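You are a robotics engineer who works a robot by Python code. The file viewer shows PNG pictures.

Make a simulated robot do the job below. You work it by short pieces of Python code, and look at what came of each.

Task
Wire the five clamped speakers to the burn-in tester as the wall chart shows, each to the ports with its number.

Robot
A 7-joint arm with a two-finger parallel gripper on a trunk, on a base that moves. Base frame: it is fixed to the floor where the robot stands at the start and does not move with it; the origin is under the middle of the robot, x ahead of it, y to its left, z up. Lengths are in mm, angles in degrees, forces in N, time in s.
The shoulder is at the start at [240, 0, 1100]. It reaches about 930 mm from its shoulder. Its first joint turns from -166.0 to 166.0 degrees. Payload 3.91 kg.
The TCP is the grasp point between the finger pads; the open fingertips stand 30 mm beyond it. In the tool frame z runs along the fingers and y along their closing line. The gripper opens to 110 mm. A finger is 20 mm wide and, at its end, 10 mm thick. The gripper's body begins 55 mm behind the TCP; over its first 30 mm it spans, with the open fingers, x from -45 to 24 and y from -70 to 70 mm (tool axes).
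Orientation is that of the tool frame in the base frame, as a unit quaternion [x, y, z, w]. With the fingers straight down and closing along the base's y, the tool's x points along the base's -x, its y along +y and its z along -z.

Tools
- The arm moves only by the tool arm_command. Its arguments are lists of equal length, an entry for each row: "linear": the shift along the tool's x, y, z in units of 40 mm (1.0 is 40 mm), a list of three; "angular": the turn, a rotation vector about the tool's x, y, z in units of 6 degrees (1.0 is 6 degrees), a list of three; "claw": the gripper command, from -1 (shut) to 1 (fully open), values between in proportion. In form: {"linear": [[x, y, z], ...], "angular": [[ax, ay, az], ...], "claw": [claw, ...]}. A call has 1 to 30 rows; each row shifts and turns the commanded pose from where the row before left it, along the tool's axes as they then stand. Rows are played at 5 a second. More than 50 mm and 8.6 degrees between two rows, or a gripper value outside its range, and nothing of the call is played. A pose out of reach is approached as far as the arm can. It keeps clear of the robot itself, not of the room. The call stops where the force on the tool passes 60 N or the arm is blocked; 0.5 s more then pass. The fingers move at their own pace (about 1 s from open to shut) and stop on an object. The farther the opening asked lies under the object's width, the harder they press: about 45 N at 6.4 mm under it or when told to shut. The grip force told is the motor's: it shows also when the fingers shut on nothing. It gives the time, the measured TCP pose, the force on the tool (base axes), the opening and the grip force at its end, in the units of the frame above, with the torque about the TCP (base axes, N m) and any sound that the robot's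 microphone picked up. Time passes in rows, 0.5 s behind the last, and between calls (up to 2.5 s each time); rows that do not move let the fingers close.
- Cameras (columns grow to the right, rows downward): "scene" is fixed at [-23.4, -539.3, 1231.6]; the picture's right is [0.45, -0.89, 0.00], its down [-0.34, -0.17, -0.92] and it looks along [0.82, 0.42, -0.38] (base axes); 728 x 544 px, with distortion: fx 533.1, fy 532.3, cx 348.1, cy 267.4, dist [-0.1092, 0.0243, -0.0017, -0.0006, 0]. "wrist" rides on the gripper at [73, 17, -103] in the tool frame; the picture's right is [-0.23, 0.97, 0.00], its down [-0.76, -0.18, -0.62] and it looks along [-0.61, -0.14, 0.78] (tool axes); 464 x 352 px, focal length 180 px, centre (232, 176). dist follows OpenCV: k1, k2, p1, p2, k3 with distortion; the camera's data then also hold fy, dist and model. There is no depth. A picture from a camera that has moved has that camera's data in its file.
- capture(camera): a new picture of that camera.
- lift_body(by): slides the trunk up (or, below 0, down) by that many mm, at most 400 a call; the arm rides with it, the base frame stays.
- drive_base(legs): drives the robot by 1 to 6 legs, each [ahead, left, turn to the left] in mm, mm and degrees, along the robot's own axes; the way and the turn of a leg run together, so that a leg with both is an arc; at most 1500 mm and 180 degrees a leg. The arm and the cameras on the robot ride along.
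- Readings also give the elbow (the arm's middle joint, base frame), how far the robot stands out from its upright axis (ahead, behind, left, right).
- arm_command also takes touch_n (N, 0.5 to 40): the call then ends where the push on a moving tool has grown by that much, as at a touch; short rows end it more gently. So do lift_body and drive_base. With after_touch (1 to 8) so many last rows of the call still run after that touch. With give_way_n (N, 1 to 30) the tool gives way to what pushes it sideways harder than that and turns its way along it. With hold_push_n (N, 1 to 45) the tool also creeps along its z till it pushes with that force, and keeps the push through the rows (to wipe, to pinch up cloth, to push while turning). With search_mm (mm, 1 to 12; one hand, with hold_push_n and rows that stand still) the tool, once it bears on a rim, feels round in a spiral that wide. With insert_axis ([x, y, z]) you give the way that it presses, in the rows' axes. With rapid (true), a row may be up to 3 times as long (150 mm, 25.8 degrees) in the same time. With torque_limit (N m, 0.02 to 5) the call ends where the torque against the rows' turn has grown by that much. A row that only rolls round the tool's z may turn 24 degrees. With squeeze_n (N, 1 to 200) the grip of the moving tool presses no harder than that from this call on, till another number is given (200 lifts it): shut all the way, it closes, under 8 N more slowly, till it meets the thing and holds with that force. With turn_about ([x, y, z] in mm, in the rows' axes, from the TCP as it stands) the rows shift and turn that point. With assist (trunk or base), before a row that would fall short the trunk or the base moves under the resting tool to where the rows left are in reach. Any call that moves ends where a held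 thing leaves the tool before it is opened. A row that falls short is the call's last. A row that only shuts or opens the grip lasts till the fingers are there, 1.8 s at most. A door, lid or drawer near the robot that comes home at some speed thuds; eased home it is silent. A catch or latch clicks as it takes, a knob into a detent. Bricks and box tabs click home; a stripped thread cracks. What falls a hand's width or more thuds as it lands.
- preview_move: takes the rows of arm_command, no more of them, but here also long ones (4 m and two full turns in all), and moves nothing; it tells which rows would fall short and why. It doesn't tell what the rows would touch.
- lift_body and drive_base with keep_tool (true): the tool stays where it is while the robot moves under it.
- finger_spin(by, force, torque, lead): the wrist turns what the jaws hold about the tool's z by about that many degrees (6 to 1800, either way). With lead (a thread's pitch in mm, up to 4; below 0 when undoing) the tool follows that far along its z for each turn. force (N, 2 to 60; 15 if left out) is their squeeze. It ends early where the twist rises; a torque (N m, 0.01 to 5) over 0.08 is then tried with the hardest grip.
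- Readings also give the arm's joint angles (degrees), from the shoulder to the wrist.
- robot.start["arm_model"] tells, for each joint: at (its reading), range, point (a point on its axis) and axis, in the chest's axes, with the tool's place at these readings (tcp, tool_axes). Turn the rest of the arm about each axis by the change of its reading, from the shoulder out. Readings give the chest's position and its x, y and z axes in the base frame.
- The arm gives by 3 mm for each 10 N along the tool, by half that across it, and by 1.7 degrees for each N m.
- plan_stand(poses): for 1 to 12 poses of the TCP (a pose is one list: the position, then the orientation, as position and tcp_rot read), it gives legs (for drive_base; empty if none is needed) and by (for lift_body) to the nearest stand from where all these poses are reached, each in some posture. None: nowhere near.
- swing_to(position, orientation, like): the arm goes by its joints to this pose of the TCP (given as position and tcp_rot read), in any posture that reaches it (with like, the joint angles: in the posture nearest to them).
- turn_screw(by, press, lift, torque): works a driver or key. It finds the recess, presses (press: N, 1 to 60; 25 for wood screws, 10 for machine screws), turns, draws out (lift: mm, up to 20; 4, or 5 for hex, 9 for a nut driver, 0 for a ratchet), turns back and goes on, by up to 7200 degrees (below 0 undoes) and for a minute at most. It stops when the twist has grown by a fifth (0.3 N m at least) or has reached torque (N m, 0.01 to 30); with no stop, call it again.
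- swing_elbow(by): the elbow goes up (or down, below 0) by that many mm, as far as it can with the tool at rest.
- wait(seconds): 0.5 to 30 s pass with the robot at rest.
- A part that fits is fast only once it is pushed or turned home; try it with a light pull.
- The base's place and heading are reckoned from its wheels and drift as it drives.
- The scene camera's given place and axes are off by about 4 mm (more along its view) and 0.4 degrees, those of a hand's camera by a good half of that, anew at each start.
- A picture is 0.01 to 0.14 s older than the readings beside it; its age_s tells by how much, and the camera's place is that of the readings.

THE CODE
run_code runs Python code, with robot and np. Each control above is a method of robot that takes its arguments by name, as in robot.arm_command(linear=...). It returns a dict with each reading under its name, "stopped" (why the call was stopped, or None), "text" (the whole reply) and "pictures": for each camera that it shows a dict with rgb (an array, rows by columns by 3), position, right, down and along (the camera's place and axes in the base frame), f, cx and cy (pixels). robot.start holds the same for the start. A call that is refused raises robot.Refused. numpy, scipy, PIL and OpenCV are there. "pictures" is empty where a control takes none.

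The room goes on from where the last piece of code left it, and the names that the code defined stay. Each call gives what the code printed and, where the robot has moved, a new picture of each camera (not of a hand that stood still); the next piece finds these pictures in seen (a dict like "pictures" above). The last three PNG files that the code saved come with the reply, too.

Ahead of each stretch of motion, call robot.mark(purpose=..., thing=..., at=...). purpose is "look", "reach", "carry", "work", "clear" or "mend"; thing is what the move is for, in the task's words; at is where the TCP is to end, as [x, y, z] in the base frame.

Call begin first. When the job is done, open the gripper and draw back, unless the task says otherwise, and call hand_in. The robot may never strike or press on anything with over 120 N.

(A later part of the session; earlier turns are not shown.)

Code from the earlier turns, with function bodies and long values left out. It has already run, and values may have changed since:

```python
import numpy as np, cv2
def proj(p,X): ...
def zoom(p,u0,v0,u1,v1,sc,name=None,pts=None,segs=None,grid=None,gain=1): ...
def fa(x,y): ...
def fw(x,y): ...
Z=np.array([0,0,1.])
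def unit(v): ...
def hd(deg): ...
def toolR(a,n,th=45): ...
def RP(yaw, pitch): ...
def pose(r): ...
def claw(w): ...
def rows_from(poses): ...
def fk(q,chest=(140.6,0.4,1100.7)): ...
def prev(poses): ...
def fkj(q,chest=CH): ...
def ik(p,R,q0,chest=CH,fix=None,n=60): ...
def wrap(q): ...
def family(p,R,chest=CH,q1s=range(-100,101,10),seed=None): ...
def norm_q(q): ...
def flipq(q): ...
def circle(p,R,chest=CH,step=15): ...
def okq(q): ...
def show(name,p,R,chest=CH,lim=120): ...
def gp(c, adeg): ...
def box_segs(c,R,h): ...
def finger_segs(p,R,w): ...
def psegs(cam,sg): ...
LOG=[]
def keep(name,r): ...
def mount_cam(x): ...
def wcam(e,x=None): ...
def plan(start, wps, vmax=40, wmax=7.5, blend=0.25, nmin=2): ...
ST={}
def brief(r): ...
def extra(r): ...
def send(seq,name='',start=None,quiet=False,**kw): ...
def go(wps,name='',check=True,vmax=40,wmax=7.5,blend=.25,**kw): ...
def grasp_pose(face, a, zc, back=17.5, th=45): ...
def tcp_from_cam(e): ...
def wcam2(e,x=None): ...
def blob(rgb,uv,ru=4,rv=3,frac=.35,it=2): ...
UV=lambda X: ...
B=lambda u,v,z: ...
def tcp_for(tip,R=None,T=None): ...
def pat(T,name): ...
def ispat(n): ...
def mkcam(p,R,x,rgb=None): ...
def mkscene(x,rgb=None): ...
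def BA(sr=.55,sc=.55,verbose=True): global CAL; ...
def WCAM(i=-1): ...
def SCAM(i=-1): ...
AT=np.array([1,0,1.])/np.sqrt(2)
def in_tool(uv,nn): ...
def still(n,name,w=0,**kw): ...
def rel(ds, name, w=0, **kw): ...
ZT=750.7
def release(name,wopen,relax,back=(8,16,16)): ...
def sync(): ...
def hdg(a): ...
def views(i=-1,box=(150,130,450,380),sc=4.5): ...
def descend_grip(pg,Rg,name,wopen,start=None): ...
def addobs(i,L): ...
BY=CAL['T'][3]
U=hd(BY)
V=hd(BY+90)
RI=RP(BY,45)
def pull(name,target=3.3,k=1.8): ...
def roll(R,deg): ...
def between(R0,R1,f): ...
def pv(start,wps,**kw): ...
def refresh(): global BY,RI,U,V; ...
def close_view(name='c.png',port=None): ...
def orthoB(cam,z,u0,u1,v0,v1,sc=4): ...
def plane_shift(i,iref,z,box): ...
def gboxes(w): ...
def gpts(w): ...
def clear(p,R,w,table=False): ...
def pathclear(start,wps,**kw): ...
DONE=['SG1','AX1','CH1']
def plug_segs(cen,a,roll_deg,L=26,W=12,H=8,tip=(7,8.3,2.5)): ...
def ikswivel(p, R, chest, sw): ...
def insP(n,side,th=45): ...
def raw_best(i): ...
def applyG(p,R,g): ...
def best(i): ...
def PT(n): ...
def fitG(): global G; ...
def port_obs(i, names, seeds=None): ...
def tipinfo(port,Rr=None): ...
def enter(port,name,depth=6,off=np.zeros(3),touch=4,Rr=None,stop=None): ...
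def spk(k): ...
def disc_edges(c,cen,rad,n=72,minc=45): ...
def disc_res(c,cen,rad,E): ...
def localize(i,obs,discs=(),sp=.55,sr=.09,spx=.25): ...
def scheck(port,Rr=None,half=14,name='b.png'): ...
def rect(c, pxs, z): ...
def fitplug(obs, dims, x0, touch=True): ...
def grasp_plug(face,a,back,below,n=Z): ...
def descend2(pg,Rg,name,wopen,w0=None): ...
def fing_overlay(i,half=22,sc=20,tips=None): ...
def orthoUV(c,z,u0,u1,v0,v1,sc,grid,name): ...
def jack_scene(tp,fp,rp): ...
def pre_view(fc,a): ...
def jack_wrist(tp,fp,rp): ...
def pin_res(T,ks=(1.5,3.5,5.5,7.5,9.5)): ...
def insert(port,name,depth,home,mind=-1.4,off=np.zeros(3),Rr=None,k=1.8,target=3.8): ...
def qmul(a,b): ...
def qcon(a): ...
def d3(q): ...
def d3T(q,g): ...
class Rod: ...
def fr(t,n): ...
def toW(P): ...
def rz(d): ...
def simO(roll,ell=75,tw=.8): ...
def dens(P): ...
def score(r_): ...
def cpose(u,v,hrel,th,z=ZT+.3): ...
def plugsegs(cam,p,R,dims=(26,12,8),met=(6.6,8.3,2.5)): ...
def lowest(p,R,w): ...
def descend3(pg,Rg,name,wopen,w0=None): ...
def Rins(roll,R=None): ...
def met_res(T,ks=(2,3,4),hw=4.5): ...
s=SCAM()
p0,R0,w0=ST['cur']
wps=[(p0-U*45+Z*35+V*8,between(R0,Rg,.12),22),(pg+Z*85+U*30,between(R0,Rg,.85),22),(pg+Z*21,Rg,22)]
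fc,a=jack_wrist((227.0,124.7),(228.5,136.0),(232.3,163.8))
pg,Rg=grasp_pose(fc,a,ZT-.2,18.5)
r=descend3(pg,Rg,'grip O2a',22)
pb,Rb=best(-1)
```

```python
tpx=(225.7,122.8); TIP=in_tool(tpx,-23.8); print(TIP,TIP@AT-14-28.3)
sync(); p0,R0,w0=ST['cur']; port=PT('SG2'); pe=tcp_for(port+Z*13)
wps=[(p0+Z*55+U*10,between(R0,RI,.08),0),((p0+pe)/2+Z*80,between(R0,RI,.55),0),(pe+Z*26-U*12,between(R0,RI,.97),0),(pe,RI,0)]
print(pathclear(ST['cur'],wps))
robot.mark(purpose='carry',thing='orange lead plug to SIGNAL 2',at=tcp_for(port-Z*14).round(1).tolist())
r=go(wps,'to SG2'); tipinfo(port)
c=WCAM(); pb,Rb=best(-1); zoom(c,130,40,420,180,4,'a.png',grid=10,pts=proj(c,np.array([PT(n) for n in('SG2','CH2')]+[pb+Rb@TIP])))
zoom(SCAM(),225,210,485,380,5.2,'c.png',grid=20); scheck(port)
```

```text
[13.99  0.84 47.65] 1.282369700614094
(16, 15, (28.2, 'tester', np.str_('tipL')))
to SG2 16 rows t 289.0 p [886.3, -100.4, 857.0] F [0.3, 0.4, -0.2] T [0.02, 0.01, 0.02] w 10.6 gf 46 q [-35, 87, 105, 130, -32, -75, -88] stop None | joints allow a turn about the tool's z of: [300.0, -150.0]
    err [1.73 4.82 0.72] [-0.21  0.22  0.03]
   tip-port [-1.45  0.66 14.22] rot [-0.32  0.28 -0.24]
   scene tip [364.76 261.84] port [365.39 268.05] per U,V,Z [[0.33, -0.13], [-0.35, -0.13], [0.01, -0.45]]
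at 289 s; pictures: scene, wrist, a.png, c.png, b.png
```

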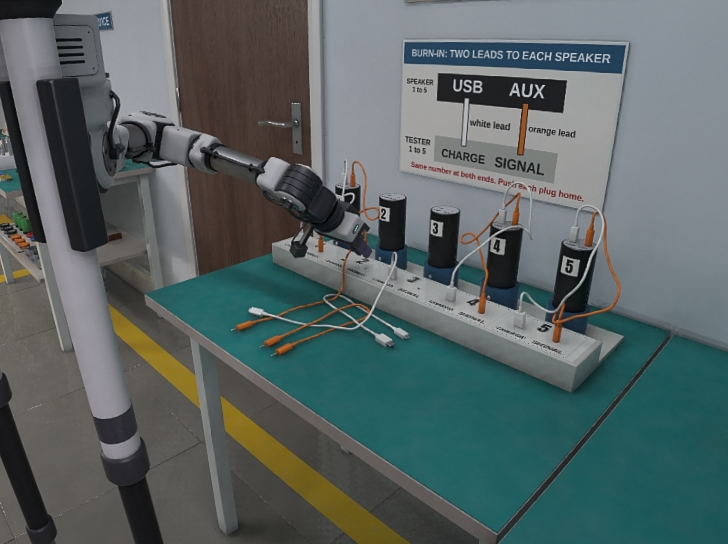

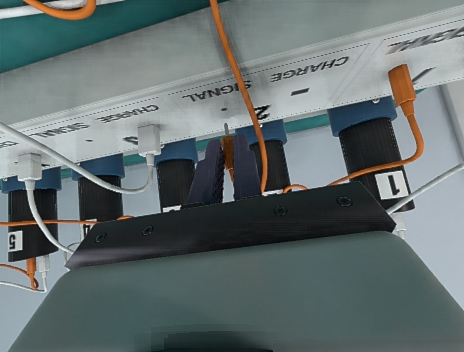

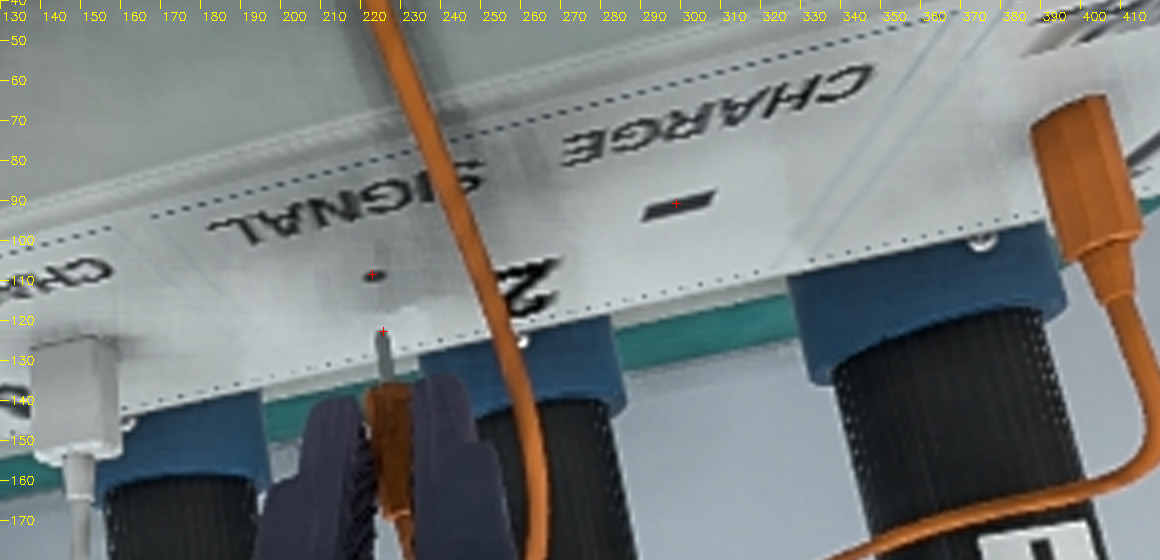

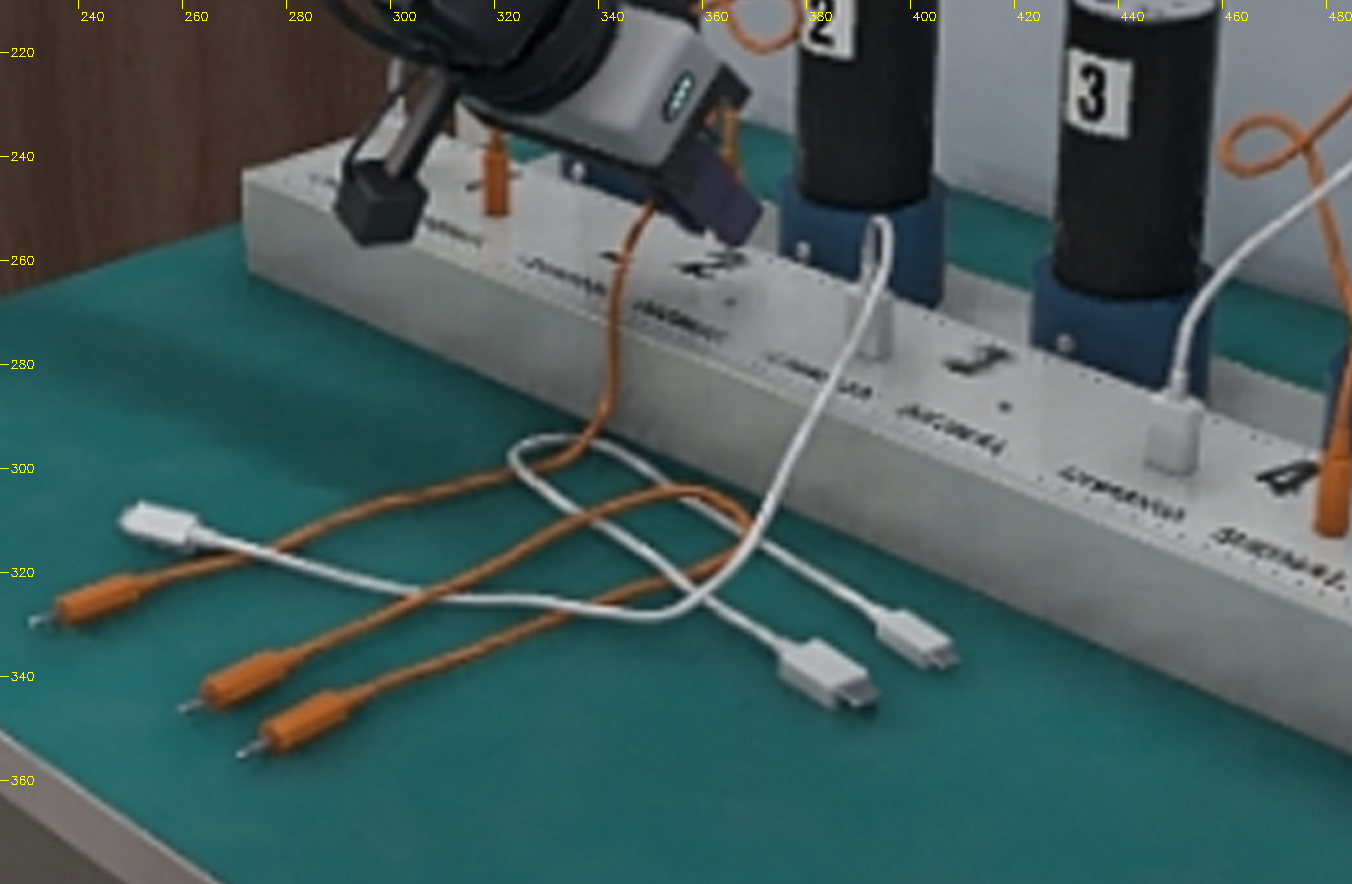

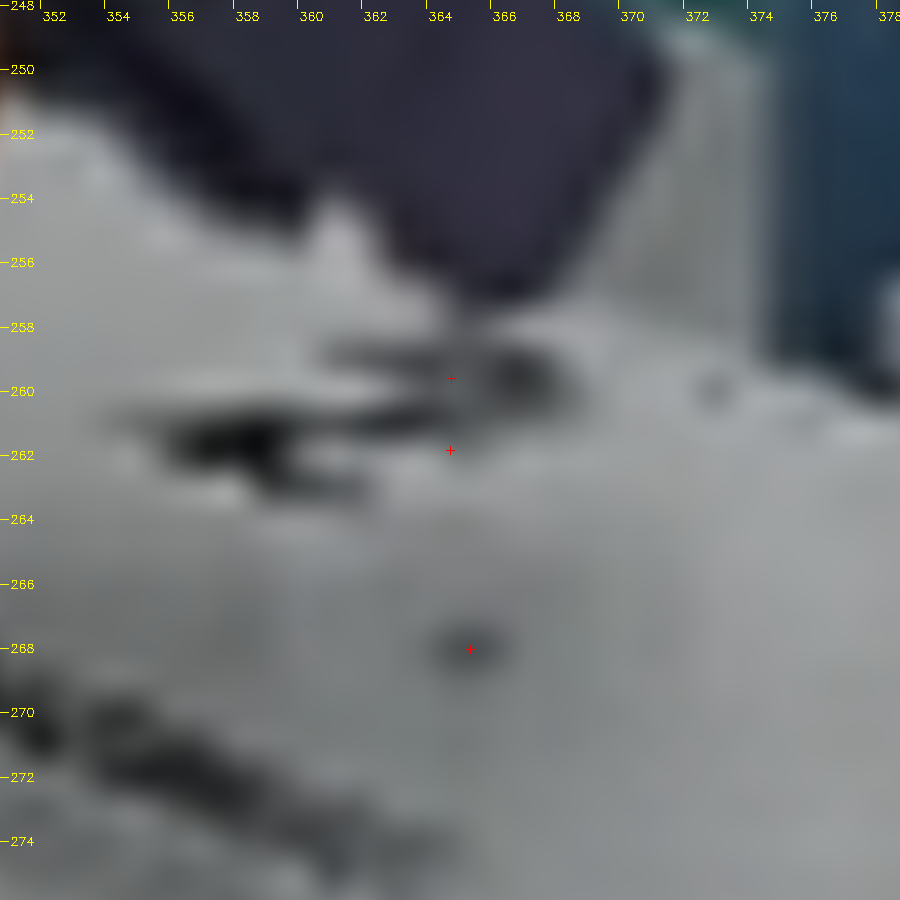

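```python
obs=port_obs(-1,['SG2','CH2']); localize(-1,obs); close_view('a.png',port)
s=SCAM(); g=s['rgb'].astype(float).mean(2); g0=LOG[-2]['s']['rgb'].astype(float).mean(2); g0=LOG[-4]['s']['rgb'].astype(float).mean(2)
g0=LOG[0]['s']['rgb'].astype(float).mean(2)
print(np.arange(361,370))
for v in range(257,265): print(v,g[v,361:370].round().astype(int),g0[v,361:370].round().astype(int))
for n in (-23.8,-24.8):
    TIP=in_tool((225.4,122.4),n); tipinfo(port); pb,Rb=best(-1); print(proj(s,pb+Rb@TIP))
```

```text
loc [-0.4  -0.48 -0.4 ] [-0.02  0.02  0.  ] SG2(-0.1,0.0) CH2(0.0,-0.1) {} cost 1.1
[361 362 363 364 365 366 367 368 369]
257 [165 164 147 119  67  46  50  91 126] [178 180 176 183 172 162 164 150 134]
258 [150 147 149 134  93 104 141 156 157] [162 159 159 148 140 165 187 179 170]
259 [123 100  84  73  82  75  68 111 155] [134 111  93  72  61  66  73 118 170]
260 [164 158 119  87  92  74  63  89 131] [180 175 129  76  83  87  80  98 144]
261 [ 86  69  52  63  81  96 107 120 139] [ 93  74  57  73 101 114 121 135 152]
262 [139 133 144 149 122 135 156 155 159] [157 147 161 177 182 174 173 178 179]
263 [ 90 106 150 156 152 154 154 150 152] [105 126 176 180 179 177 177 177 176]
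264 [137 127 137 136 132 140 146 145 144] [169 161 174 176 176 176 175 175 175]
   tip-port [-1.86 -0.04 13.4 ] rot [-0.34  0.3  -0.23]
[364.86 262.35]
   tip-port [-0.87 -0.18 12.96] rot [-0.34  0.3  -0.23]
[365.24 262.44]
at 289 s; pictures: a.png
```

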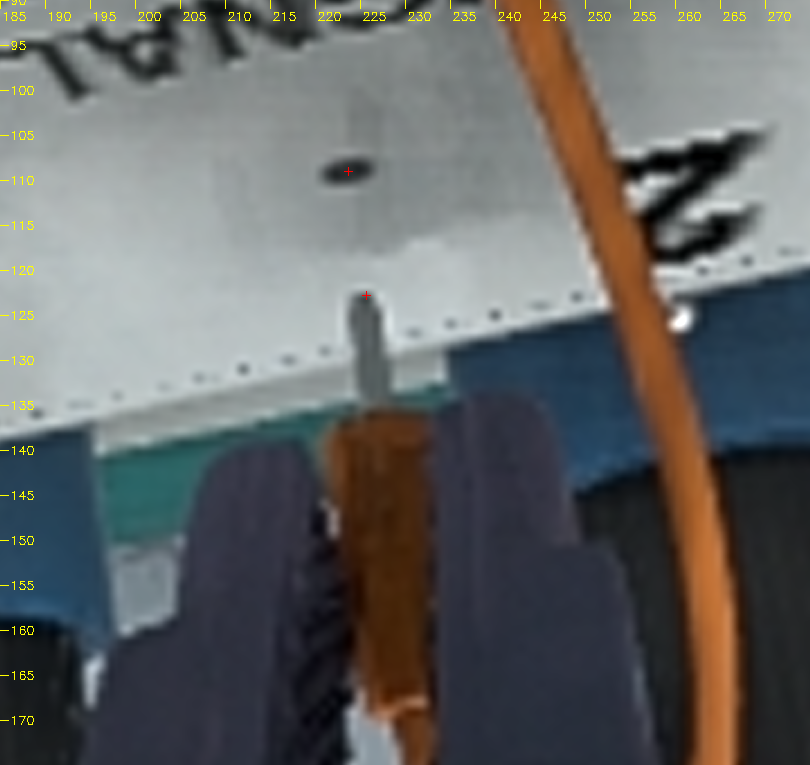

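```python
TIP=in_tool((225.4,122.4),-24.5)
robot.mark(purpose='work',thing='orange lead plug into SIGNAL 2',at=tcp_for(port-Z*14).round(1).tolist())
insert(port,'SG2',9,-14,k=1.9,target=4)
```

```text
enter SG2 13 rows t 291.6 p [886.7, -100.5, 842.4] F [-1.9, 1.8, 0.6] T [0.14, 0.06, 0.05] w 10.6 gf 45 q [-34, 85, 108, 129, -29, -75, -89] stop stopped in row 11: the force on the tool changed by as much as was asked; the commanded pose now lies on the row's line, as far along as the tool got | joints allow a turn about the tool's z of: [300.0, -150.0] | stopped in row 11: the force on the tool changed by as much as was asked; the commanded pose now lies on the row's line, as far along as the tool got
    err [2.7  4.22 7.1 ] [ 0.22 -0.02  0.74]
   tip-port [-0.13  0.4  -1.98] rot [ 0.18 -0.02  0.45]
push SG2 t 293.4 p [886.1, -101.3, 829.6] F [-1.2, 3.1, 13.5] T [0.01, -0.2, 0.05] w 10.6 gf 45 q [-34, 83, 109, 128, -26, -75, -90] stop None | mean force: [-2.32, 3.64, 7.71] | joints allow a turn about the tool's z of: [310.0, -150.0] | heard: snap
   tip-port [  0.71   0.29 -13.9 ] rot [-0.17 -0.89  0.53]
pull SG2 t 294.4 p [887.6, -100.0, 830.4] F [-1.2, 2.5, -4.9] T [0.09, 0.16, 0.09] w 10.6 gf 46 q [-34, 84, 109, 128, -28, -74, -89] stop None | mean force: [-1.33, 2.02, -4.96] | joints allow a turn about the tool's z of: [310.0, -150.0]
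   tip-port [  0.58   1.35 -13.75] rot [0.23 0.29 0.44]
at 294 s; pictures: scene, wrist, a.png
```

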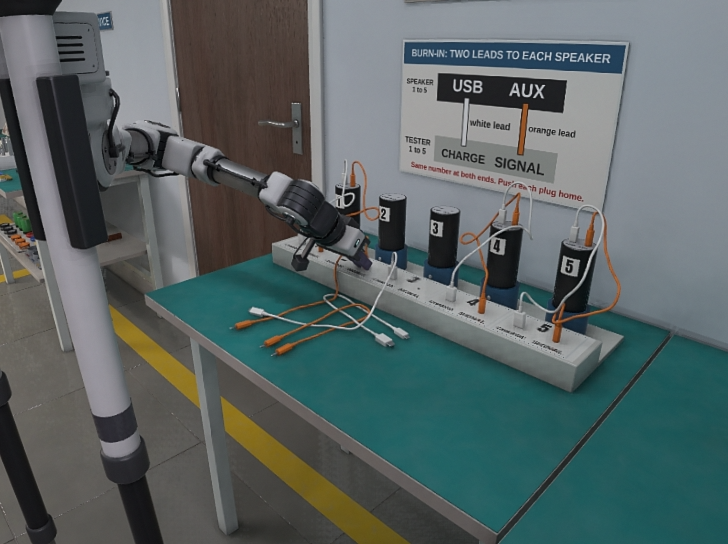

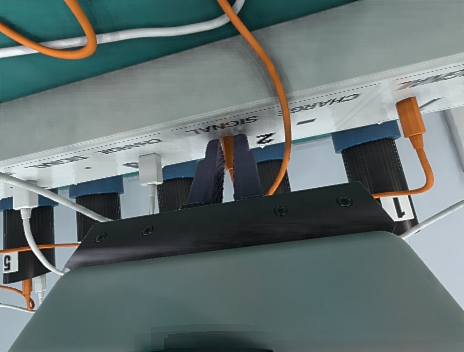

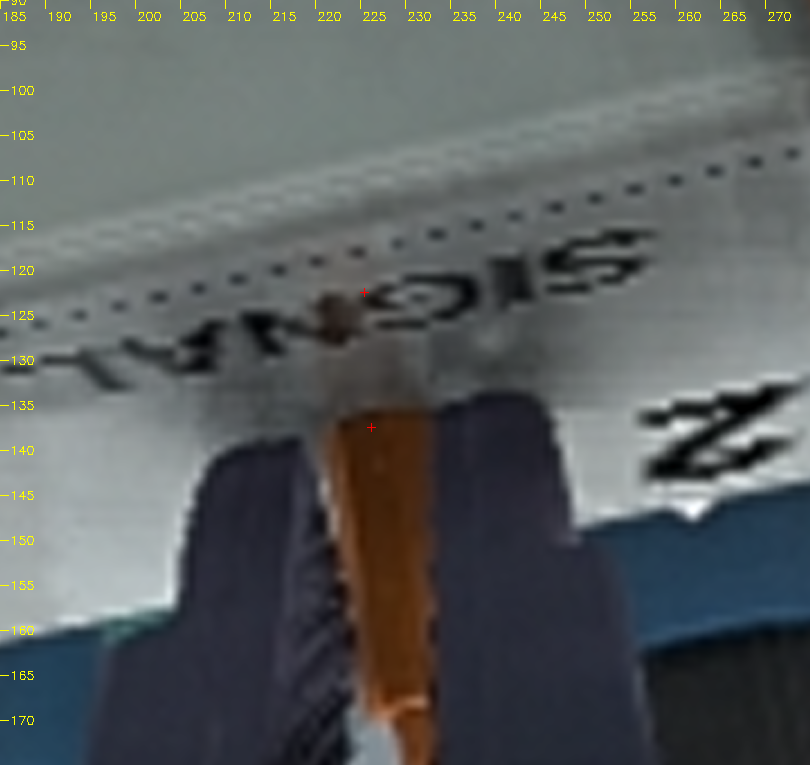

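```python
r=release('orange lead plug in SIGNAL 2',19,2.5,back=(8,18,22)); DONE.append('SG2')
s=SCAM(); zoom(s,220,230,440,380,6.2,'b.png',grid=10,gain=1.2); orthoUV(s,ZT+4,560,860,-30,360,3,50,'a.png'); zoom(WCAM(),0,0,464,220,3,'c.png',grid=20)
```

```text
release t 296.3 p [855.4, -89.8, 865.3] F [0.3, -0.4, 0.2] T [-0.01, 0.0, 0.0] w 19.6 gf 0 q [-37, 86, 106, 136, -30, -79, -91] stop None | joints allow a turn about the tool's z of: [300.0, -150.0]
at 296 s; pictures: scene, wrist, b.png, a.png, c.png
```

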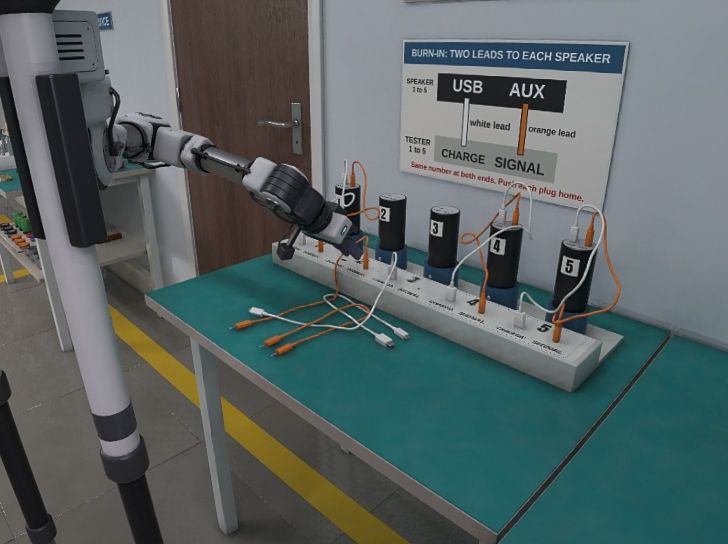

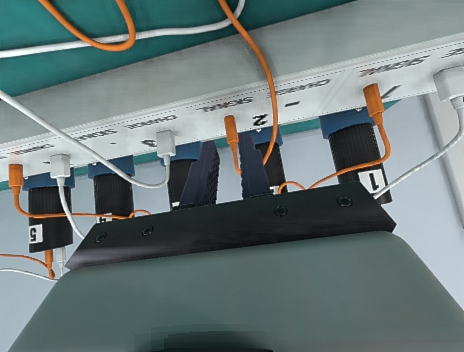

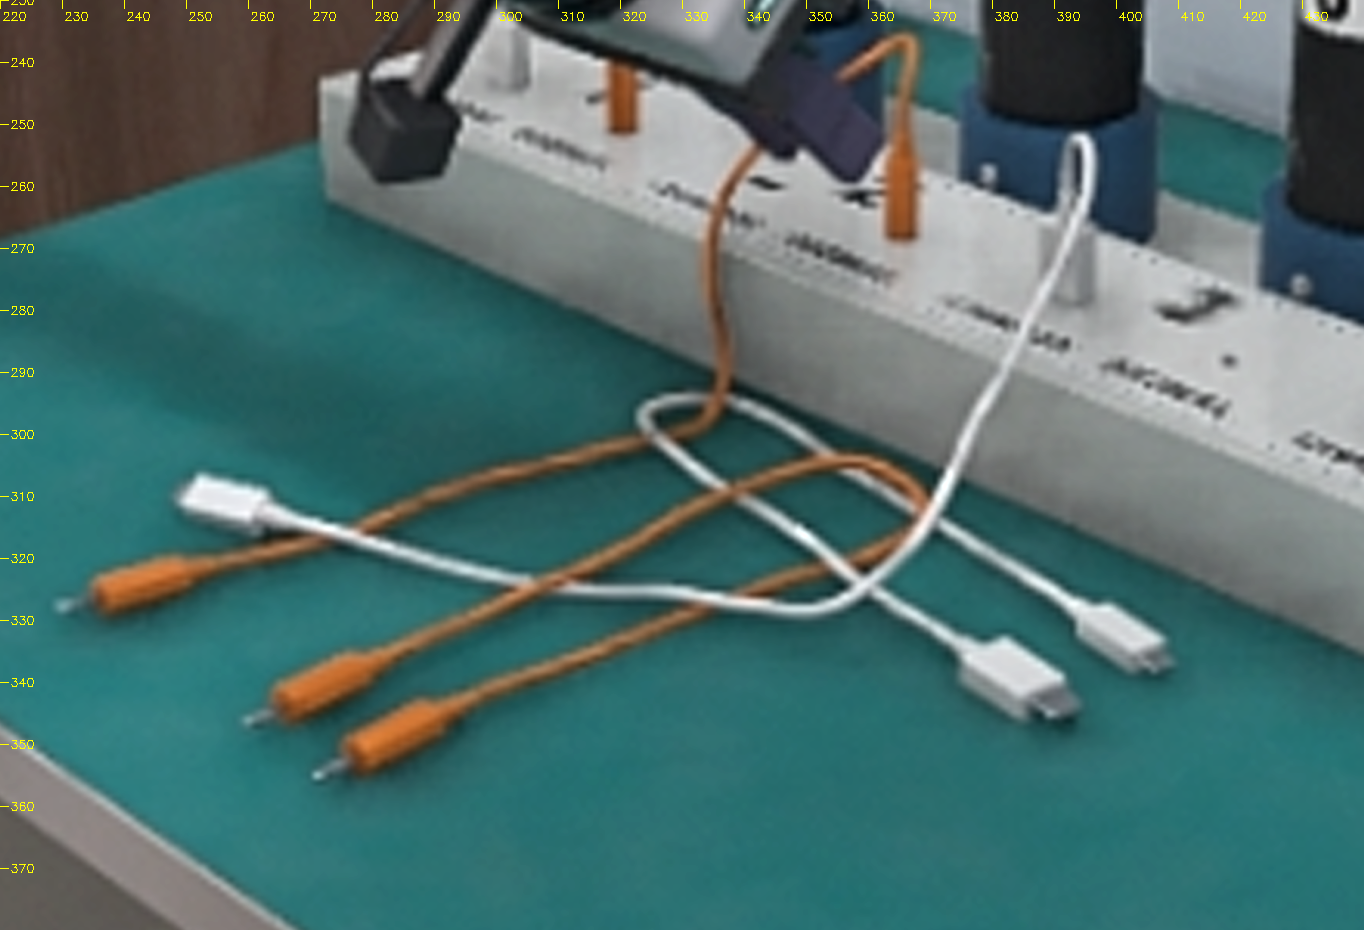

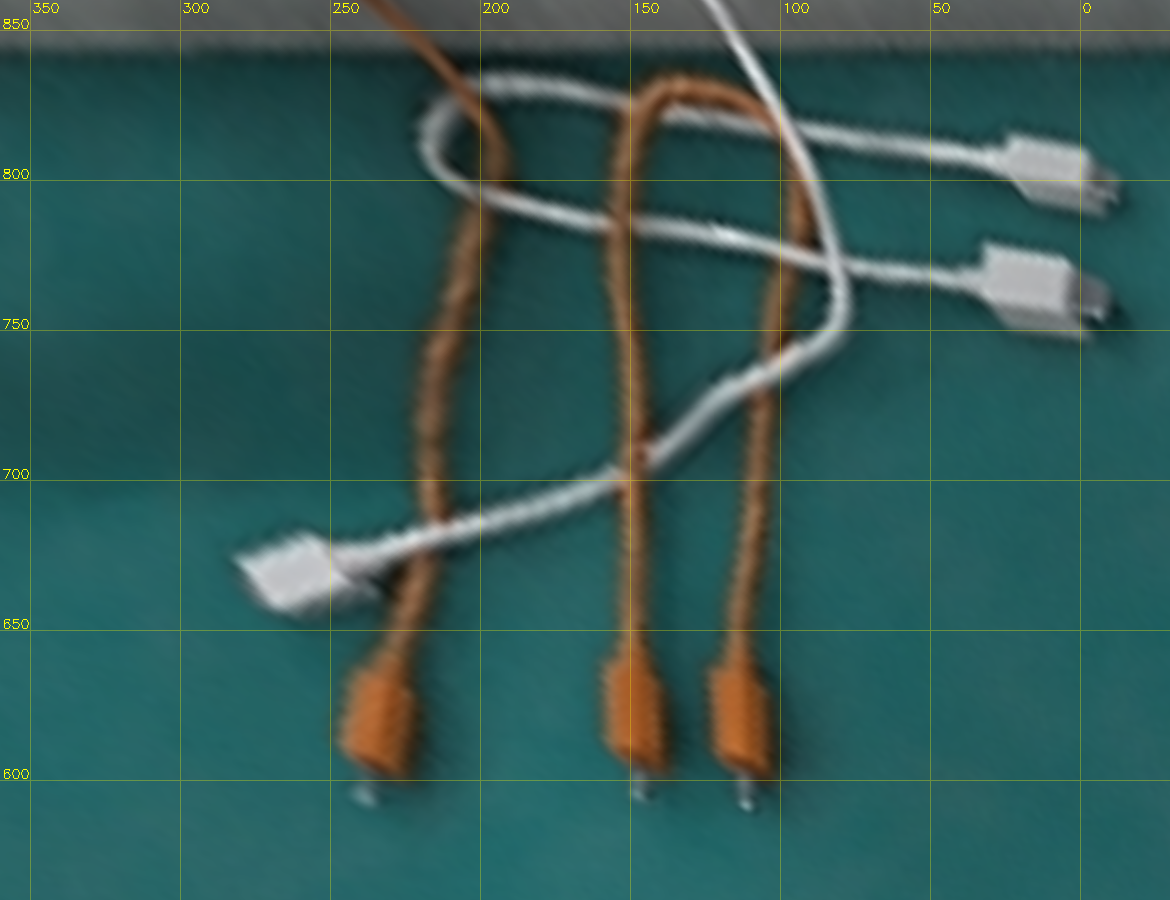

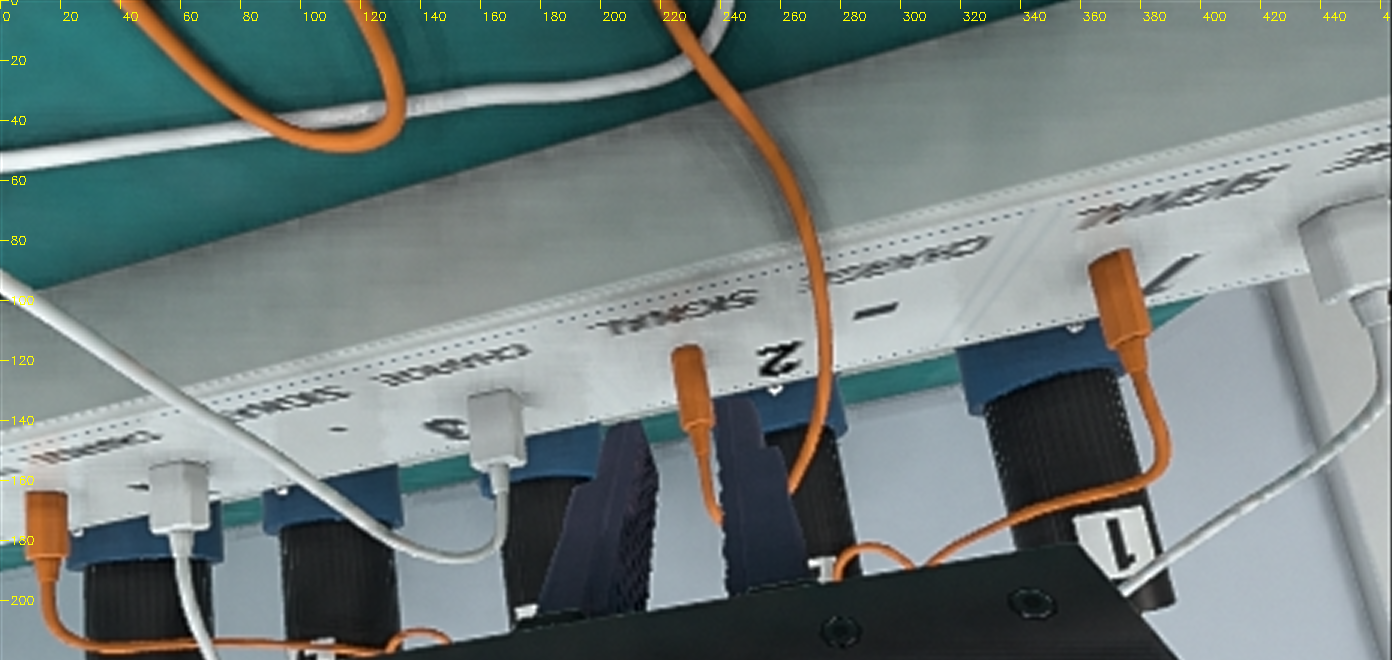

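```python
fc,a=jack_scene((259.3,347),(265,344),(282.3,335.3))
pg,Rg=grasp_pose(fc,a,ZT,18.5)
sync(); p0,R0,w0=ST['cur']
wps=[(p0-U*45+Z*35,between(R0,Rg,.12),20),(pg+Z*85+U*30,between(R0,Rg,.85),22),(pg+Z*21,Rg,22)]
print(pathclear(ST['cur'],wps))
robot.mark(purpose='reach',thing='orange lead for speaker 3, to uncross it from the white lead',at=pg.round(1).tolist())
r=go(wps,'to O3a'); print(UV(np.array(r['elbow'])))
pre_view(fc,a)
```

```text
jack [606.46 -52.93 756.  ] [619.11 -55.95 756.  ] [657.79 -66.28 756.  ] 165.42643890760667
(15, 0, (40.8, 'SG2', np.str_('tipL')))
to O3a 15 rows t 299.6 p [654.7, -60.3, 797.5] F [0.6, -0.2, 0.4] T [-0.01, 0.0, -0.01] w 21.4 gf 0 q [-29, 72, 104, 116, -111, -98, -76] stop None | joints allow a turn about the tool's z of: [250.0, -130.0]
    err [ 3.55  4.12 -2.48] [ 0.14 -0.21 -0.05]
[632.98 487.64 985.6 ]
at 300 s; pictures: scene, wrist, a.png
```

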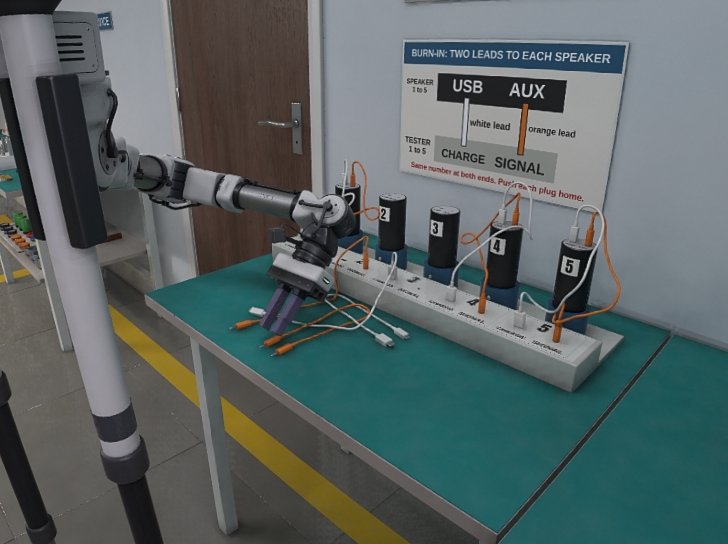

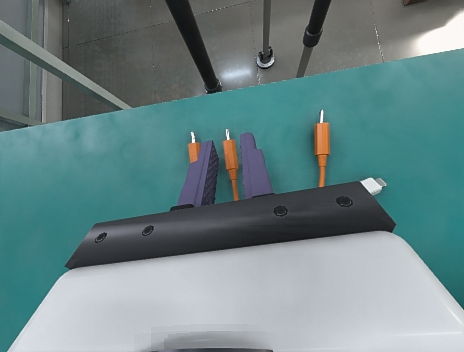

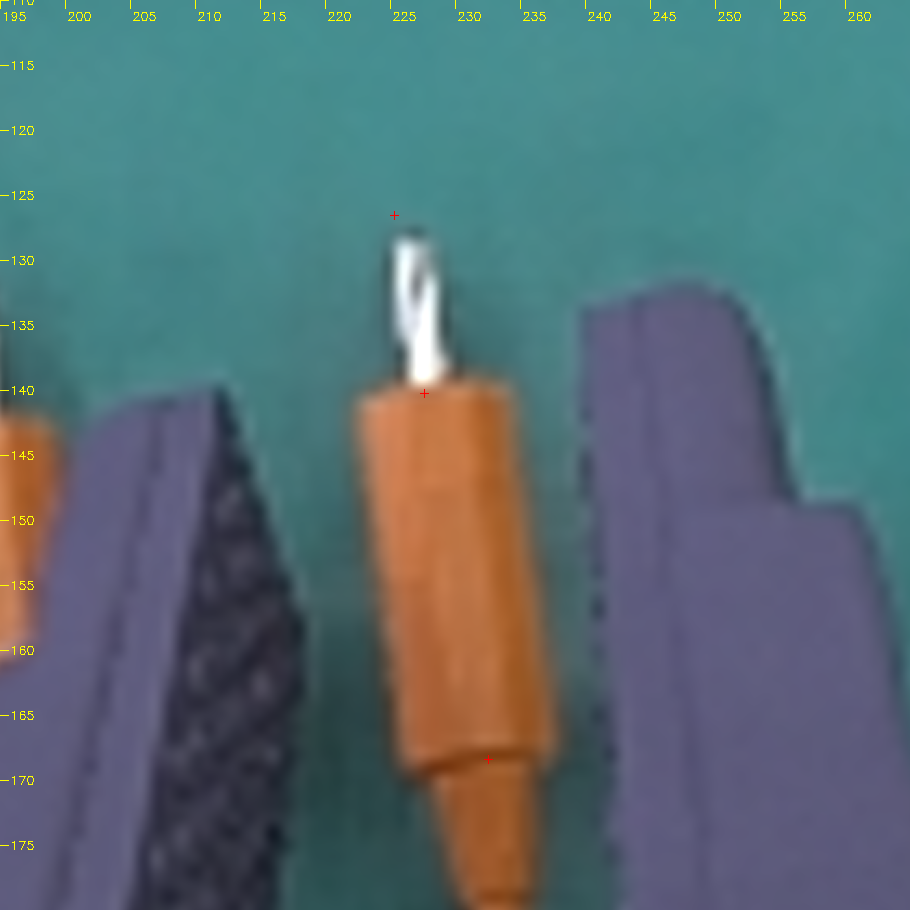

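```python
fc,a=jack_wrist((226.8,128.0),(228.3,139.6),(231.7,167.8))
pg,Rg=grasp_pose(fc,a,ZT,18.5); print(pg-best(-1)[0])
assert np.linalg.norm((pg-best(-1)[0])[:2])<7
r=descend3(pg,Rg,'grip O3a',21.5); pb,Rb=best(-1); zc=(pb+Rb@np.array([-10,0,30]))[2]-ZT; print('corner',zc)
assert 9.5<r['gripper_width']<11.5
def jp(ang,hrel,z,rad=166):
    a=hd(BY+hrel); f=B(815,150,0)+hd(BY+ang)*rad+a*39; return grasp_pose(f,a,ZT+z,18.5)
pe,Re=jp(119,113,zc+.8); sync()
wps=[(*jp(176,178,24),0),(*jp(148,146,36),0),(*jp(122,116,22),0),(pe,Re,0)]
print(UV(pe),pathclear(ST['cur'],wps))
robot.mark(purpose='carry',thing='orange lead plug, laid clear of the white lead',at=pe.round(1).tolist())
r=go(wps,'lay O3a',vmax=30)
s=SCAM(); zoom(s,200,230,440,380,5.7,'b.png',grid=10,gain=1.2); pb,Rb=best(-1); print('corner',(pb+Rb@np.array([-10,0,30]))[2]-ZT)
```

```text
jack [608.02 -51.94 756.  ] [620.4  -55.27 759.2 ] [646.44 -63.46 759.2 ] 162.53546407145907 163.30280533004125
[ -0.65  -2.45 -19.29]
grip O3a 7 rows t 301.7 p [651.9, -63.5, 778.9] F [-0.1, 0.4, -0.2] T [-0.01, -0.02, 0.0] w 10.4 gf 45 q [-28, 71, 106, 114, -109, -98, -73] stop None | mean force: [-0.52, 0.08, 0.03] | joints allow a turn about the tool's z of: [250.0, -130.0]
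    err [-0.2   1.75 -0.08] [0.12 0.03 0.23]
corner 0.03494781487756882
[732.04 301.04 779.82] (12, 11, (35.1, 'tester', np.str_('body')))
lay O3a 13 rows t 304.6 p [792.7, 54.4, 780.6] F [0.2, 0.0, -1.4] T [0.02, -0.02, 0.01] w 10.4 gf 45 q [-18, 97, 124, 113, -90, -100, -8] stop None | joints allow a turn about the tool's z of: [180.0, -160.0]
    err [2.79 3.91 0.78] [-0.14 -0.32  0.48]
corner 1.5227555785936602
at 305 s; pictures: scene, wrist, b.png
```

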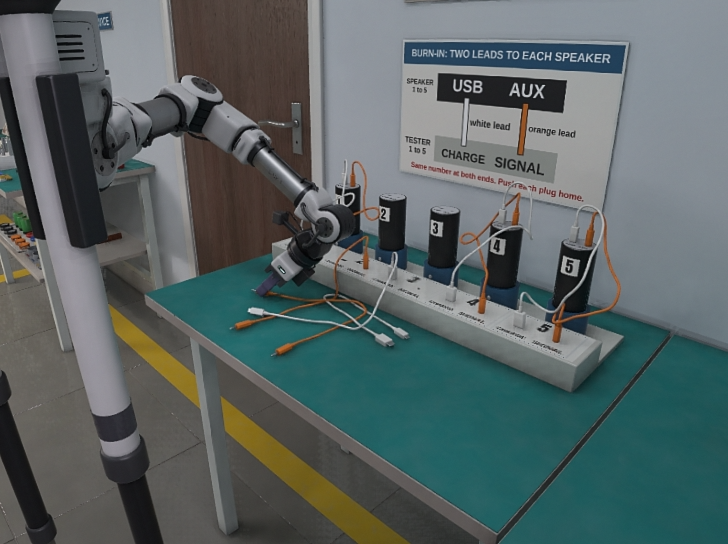

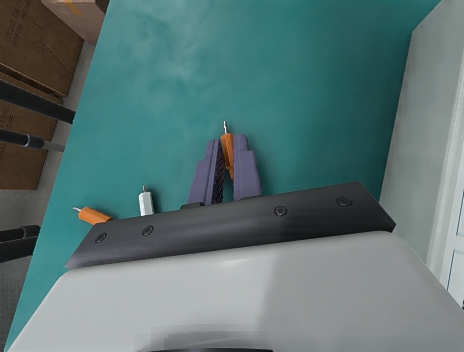

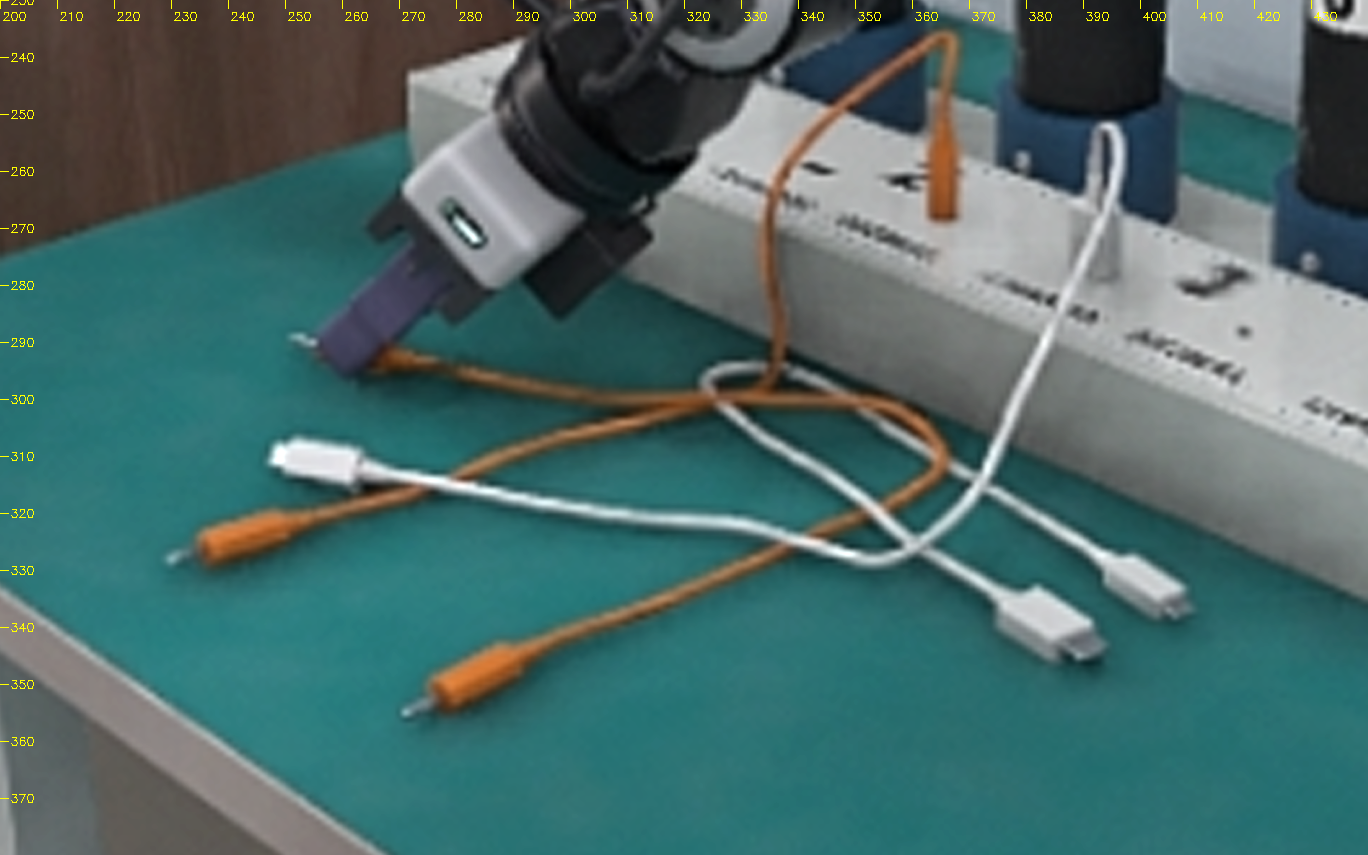

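```python
import inspect
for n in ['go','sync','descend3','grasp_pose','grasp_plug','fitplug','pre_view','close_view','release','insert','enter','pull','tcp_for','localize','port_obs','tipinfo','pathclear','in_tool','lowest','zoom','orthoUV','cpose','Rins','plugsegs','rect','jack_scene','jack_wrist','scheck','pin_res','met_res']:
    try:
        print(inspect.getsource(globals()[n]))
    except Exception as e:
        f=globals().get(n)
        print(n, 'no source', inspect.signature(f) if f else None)
print(ST.keys() if isinstance(ST,dict) else ST)
print(DONE)
from PIL import Image
Image.fromarray(seen['scene']['rgb']).resize((1456,1088),Image.LANCZOS).save('a.png')
Image.fromarray(seen['wrist']['rgb']).resize((1392,1056),Image.LANCZOS).save('b.png')
```

```text
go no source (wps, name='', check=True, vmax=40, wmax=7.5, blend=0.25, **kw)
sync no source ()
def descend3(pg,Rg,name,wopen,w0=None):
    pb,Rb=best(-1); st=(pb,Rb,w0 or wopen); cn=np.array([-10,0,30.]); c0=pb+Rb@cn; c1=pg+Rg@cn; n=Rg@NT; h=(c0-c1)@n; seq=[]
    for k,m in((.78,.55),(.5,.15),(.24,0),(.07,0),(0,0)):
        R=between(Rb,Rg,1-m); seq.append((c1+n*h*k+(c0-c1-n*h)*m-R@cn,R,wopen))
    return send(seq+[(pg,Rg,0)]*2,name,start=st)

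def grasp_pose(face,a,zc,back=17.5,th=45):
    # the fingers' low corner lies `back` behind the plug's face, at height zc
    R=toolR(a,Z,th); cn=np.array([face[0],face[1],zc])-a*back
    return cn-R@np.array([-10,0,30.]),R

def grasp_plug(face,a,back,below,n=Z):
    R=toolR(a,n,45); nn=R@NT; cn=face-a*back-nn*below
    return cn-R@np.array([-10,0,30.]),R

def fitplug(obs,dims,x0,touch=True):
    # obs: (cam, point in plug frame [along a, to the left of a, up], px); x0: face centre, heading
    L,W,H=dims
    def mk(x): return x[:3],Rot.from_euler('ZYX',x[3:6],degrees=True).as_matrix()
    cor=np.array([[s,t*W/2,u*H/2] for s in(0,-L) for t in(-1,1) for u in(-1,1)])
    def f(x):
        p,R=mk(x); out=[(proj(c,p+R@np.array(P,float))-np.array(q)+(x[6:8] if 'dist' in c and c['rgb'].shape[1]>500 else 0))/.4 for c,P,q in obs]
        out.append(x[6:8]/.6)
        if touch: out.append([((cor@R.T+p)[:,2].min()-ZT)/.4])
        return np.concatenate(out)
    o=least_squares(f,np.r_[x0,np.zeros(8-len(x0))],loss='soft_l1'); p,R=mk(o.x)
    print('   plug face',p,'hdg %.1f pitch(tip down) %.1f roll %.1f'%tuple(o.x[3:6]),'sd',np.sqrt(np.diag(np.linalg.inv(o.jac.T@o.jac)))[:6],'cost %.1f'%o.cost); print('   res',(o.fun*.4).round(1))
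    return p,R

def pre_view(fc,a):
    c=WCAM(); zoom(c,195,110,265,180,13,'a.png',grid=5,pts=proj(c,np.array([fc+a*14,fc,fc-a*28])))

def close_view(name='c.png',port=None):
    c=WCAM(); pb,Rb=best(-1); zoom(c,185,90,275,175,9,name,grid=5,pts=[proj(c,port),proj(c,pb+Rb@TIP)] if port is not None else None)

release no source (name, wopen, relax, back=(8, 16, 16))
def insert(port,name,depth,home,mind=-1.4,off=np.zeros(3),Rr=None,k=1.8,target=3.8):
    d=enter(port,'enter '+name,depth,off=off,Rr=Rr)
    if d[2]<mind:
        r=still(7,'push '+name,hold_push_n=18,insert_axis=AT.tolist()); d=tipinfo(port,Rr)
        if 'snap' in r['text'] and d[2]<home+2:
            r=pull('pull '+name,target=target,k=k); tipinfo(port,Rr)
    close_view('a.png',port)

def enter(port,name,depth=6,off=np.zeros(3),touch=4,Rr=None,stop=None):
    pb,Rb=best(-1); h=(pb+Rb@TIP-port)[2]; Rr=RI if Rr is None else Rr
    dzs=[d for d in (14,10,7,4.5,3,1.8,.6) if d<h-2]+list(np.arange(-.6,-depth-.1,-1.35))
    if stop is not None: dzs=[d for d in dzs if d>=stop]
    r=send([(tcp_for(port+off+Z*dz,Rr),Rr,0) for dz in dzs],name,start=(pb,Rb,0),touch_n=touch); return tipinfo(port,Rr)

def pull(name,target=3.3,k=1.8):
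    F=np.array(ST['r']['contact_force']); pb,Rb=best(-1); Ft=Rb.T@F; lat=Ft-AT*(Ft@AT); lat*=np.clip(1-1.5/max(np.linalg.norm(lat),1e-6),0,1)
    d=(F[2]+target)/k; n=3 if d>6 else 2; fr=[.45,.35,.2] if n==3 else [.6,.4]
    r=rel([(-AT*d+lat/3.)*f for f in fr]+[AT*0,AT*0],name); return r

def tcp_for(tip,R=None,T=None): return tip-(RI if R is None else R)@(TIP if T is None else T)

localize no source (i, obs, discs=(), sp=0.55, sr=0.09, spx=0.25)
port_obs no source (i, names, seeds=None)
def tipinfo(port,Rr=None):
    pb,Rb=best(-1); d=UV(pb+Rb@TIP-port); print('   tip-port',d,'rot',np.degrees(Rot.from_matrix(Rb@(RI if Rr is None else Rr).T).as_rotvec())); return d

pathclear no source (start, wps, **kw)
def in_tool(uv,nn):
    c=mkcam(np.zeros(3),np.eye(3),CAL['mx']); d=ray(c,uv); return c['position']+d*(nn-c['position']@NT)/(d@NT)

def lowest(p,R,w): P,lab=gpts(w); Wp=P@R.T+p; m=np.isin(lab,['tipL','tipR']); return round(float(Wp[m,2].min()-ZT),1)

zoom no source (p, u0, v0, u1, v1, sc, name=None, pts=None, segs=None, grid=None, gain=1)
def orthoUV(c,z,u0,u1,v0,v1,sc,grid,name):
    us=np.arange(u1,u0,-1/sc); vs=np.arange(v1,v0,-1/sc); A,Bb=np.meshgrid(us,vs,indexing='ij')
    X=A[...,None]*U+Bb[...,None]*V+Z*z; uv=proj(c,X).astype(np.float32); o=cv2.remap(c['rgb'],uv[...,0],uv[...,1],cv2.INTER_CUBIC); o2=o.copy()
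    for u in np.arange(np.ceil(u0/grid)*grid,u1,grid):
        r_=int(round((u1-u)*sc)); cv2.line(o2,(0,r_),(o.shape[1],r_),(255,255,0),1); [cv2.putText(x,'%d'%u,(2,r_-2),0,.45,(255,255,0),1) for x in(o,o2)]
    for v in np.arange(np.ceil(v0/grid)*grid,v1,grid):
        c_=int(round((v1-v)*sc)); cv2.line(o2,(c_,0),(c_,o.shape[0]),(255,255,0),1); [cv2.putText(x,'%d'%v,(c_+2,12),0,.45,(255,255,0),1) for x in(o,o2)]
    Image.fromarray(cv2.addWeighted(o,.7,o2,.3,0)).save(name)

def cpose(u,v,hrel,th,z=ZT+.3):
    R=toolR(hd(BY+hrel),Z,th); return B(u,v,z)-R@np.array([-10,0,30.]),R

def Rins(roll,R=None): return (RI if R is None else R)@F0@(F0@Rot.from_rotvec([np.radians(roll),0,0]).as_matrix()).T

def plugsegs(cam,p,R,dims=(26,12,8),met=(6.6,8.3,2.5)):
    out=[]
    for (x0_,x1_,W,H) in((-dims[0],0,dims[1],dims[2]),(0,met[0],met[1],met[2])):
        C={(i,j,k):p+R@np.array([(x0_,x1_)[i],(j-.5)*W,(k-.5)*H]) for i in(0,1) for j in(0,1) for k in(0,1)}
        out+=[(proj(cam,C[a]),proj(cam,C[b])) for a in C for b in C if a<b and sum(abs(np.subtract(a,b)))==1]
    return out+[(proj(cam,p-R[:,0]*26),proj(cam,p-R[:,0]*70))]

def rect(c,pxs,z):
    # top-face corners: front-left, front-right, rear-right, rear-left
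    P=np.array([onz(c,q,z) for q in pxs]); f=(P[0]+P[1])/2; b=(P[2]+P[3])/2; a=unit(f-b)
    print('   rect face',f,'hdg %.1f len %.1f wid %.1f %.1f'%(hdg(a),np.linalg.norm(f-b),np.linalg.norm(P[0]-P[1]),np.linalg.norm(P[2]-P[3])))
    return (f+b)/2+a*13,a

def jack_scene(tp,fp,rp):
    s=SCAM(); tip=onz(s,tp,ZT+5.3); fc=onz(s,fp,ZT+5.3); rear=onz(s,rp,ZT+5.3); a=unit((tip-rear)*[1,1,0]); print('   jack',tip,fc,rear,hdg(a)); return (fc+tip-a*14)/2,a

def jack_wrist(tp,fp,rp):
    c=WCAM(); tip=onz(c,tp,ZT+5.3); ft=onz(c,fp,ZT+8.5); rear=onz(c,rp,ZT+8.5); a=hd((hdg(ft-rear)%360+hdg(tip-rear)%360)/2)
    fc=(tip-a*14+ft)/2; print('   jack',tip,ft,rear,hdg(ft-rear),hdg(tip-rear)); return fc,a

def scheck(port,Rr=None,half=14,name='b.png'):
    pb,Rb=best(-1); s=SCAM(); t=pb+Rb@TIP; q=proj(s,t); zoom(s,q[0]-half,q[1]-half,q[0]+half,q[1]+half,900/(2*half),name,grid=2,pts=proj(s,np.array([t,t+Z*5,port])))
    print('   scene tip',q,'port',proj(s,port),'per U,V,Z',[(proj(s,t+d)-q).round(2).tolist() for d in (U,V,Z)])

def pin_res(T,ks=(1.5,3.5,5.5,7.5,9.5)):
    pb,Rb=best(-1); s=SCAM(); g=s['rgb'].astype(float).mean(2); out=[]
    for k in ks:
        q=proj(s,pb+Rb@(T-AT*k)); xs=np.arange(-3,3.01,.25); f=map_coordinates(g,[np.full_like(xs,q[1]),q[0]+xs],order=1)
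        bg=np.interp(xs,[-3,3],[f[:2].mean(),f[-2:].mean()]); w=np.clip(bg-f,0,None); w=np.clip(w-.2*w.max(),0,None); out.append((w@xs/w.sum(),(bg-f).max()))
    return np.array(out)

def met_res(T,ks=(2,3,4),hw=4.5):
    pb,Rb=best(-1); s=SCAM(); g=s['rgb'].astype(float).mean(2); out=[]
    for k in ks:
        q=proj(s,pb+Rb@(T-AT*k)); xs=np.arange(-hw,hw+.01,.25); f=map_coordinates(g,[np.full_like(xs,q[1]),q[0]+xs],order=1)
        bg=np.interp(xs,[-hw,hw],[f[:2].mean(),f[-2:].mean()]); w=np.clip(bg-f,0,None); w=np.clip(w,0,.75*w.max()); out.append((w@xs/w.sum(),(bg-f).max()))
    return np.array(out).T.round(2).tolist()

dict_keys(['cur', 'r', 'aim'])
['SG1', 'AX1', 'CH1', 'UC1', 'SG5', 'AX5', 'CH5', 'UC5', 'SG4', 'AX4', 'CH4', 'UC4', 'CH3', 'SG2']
at 305 s; pictures: a.png, b.png
```

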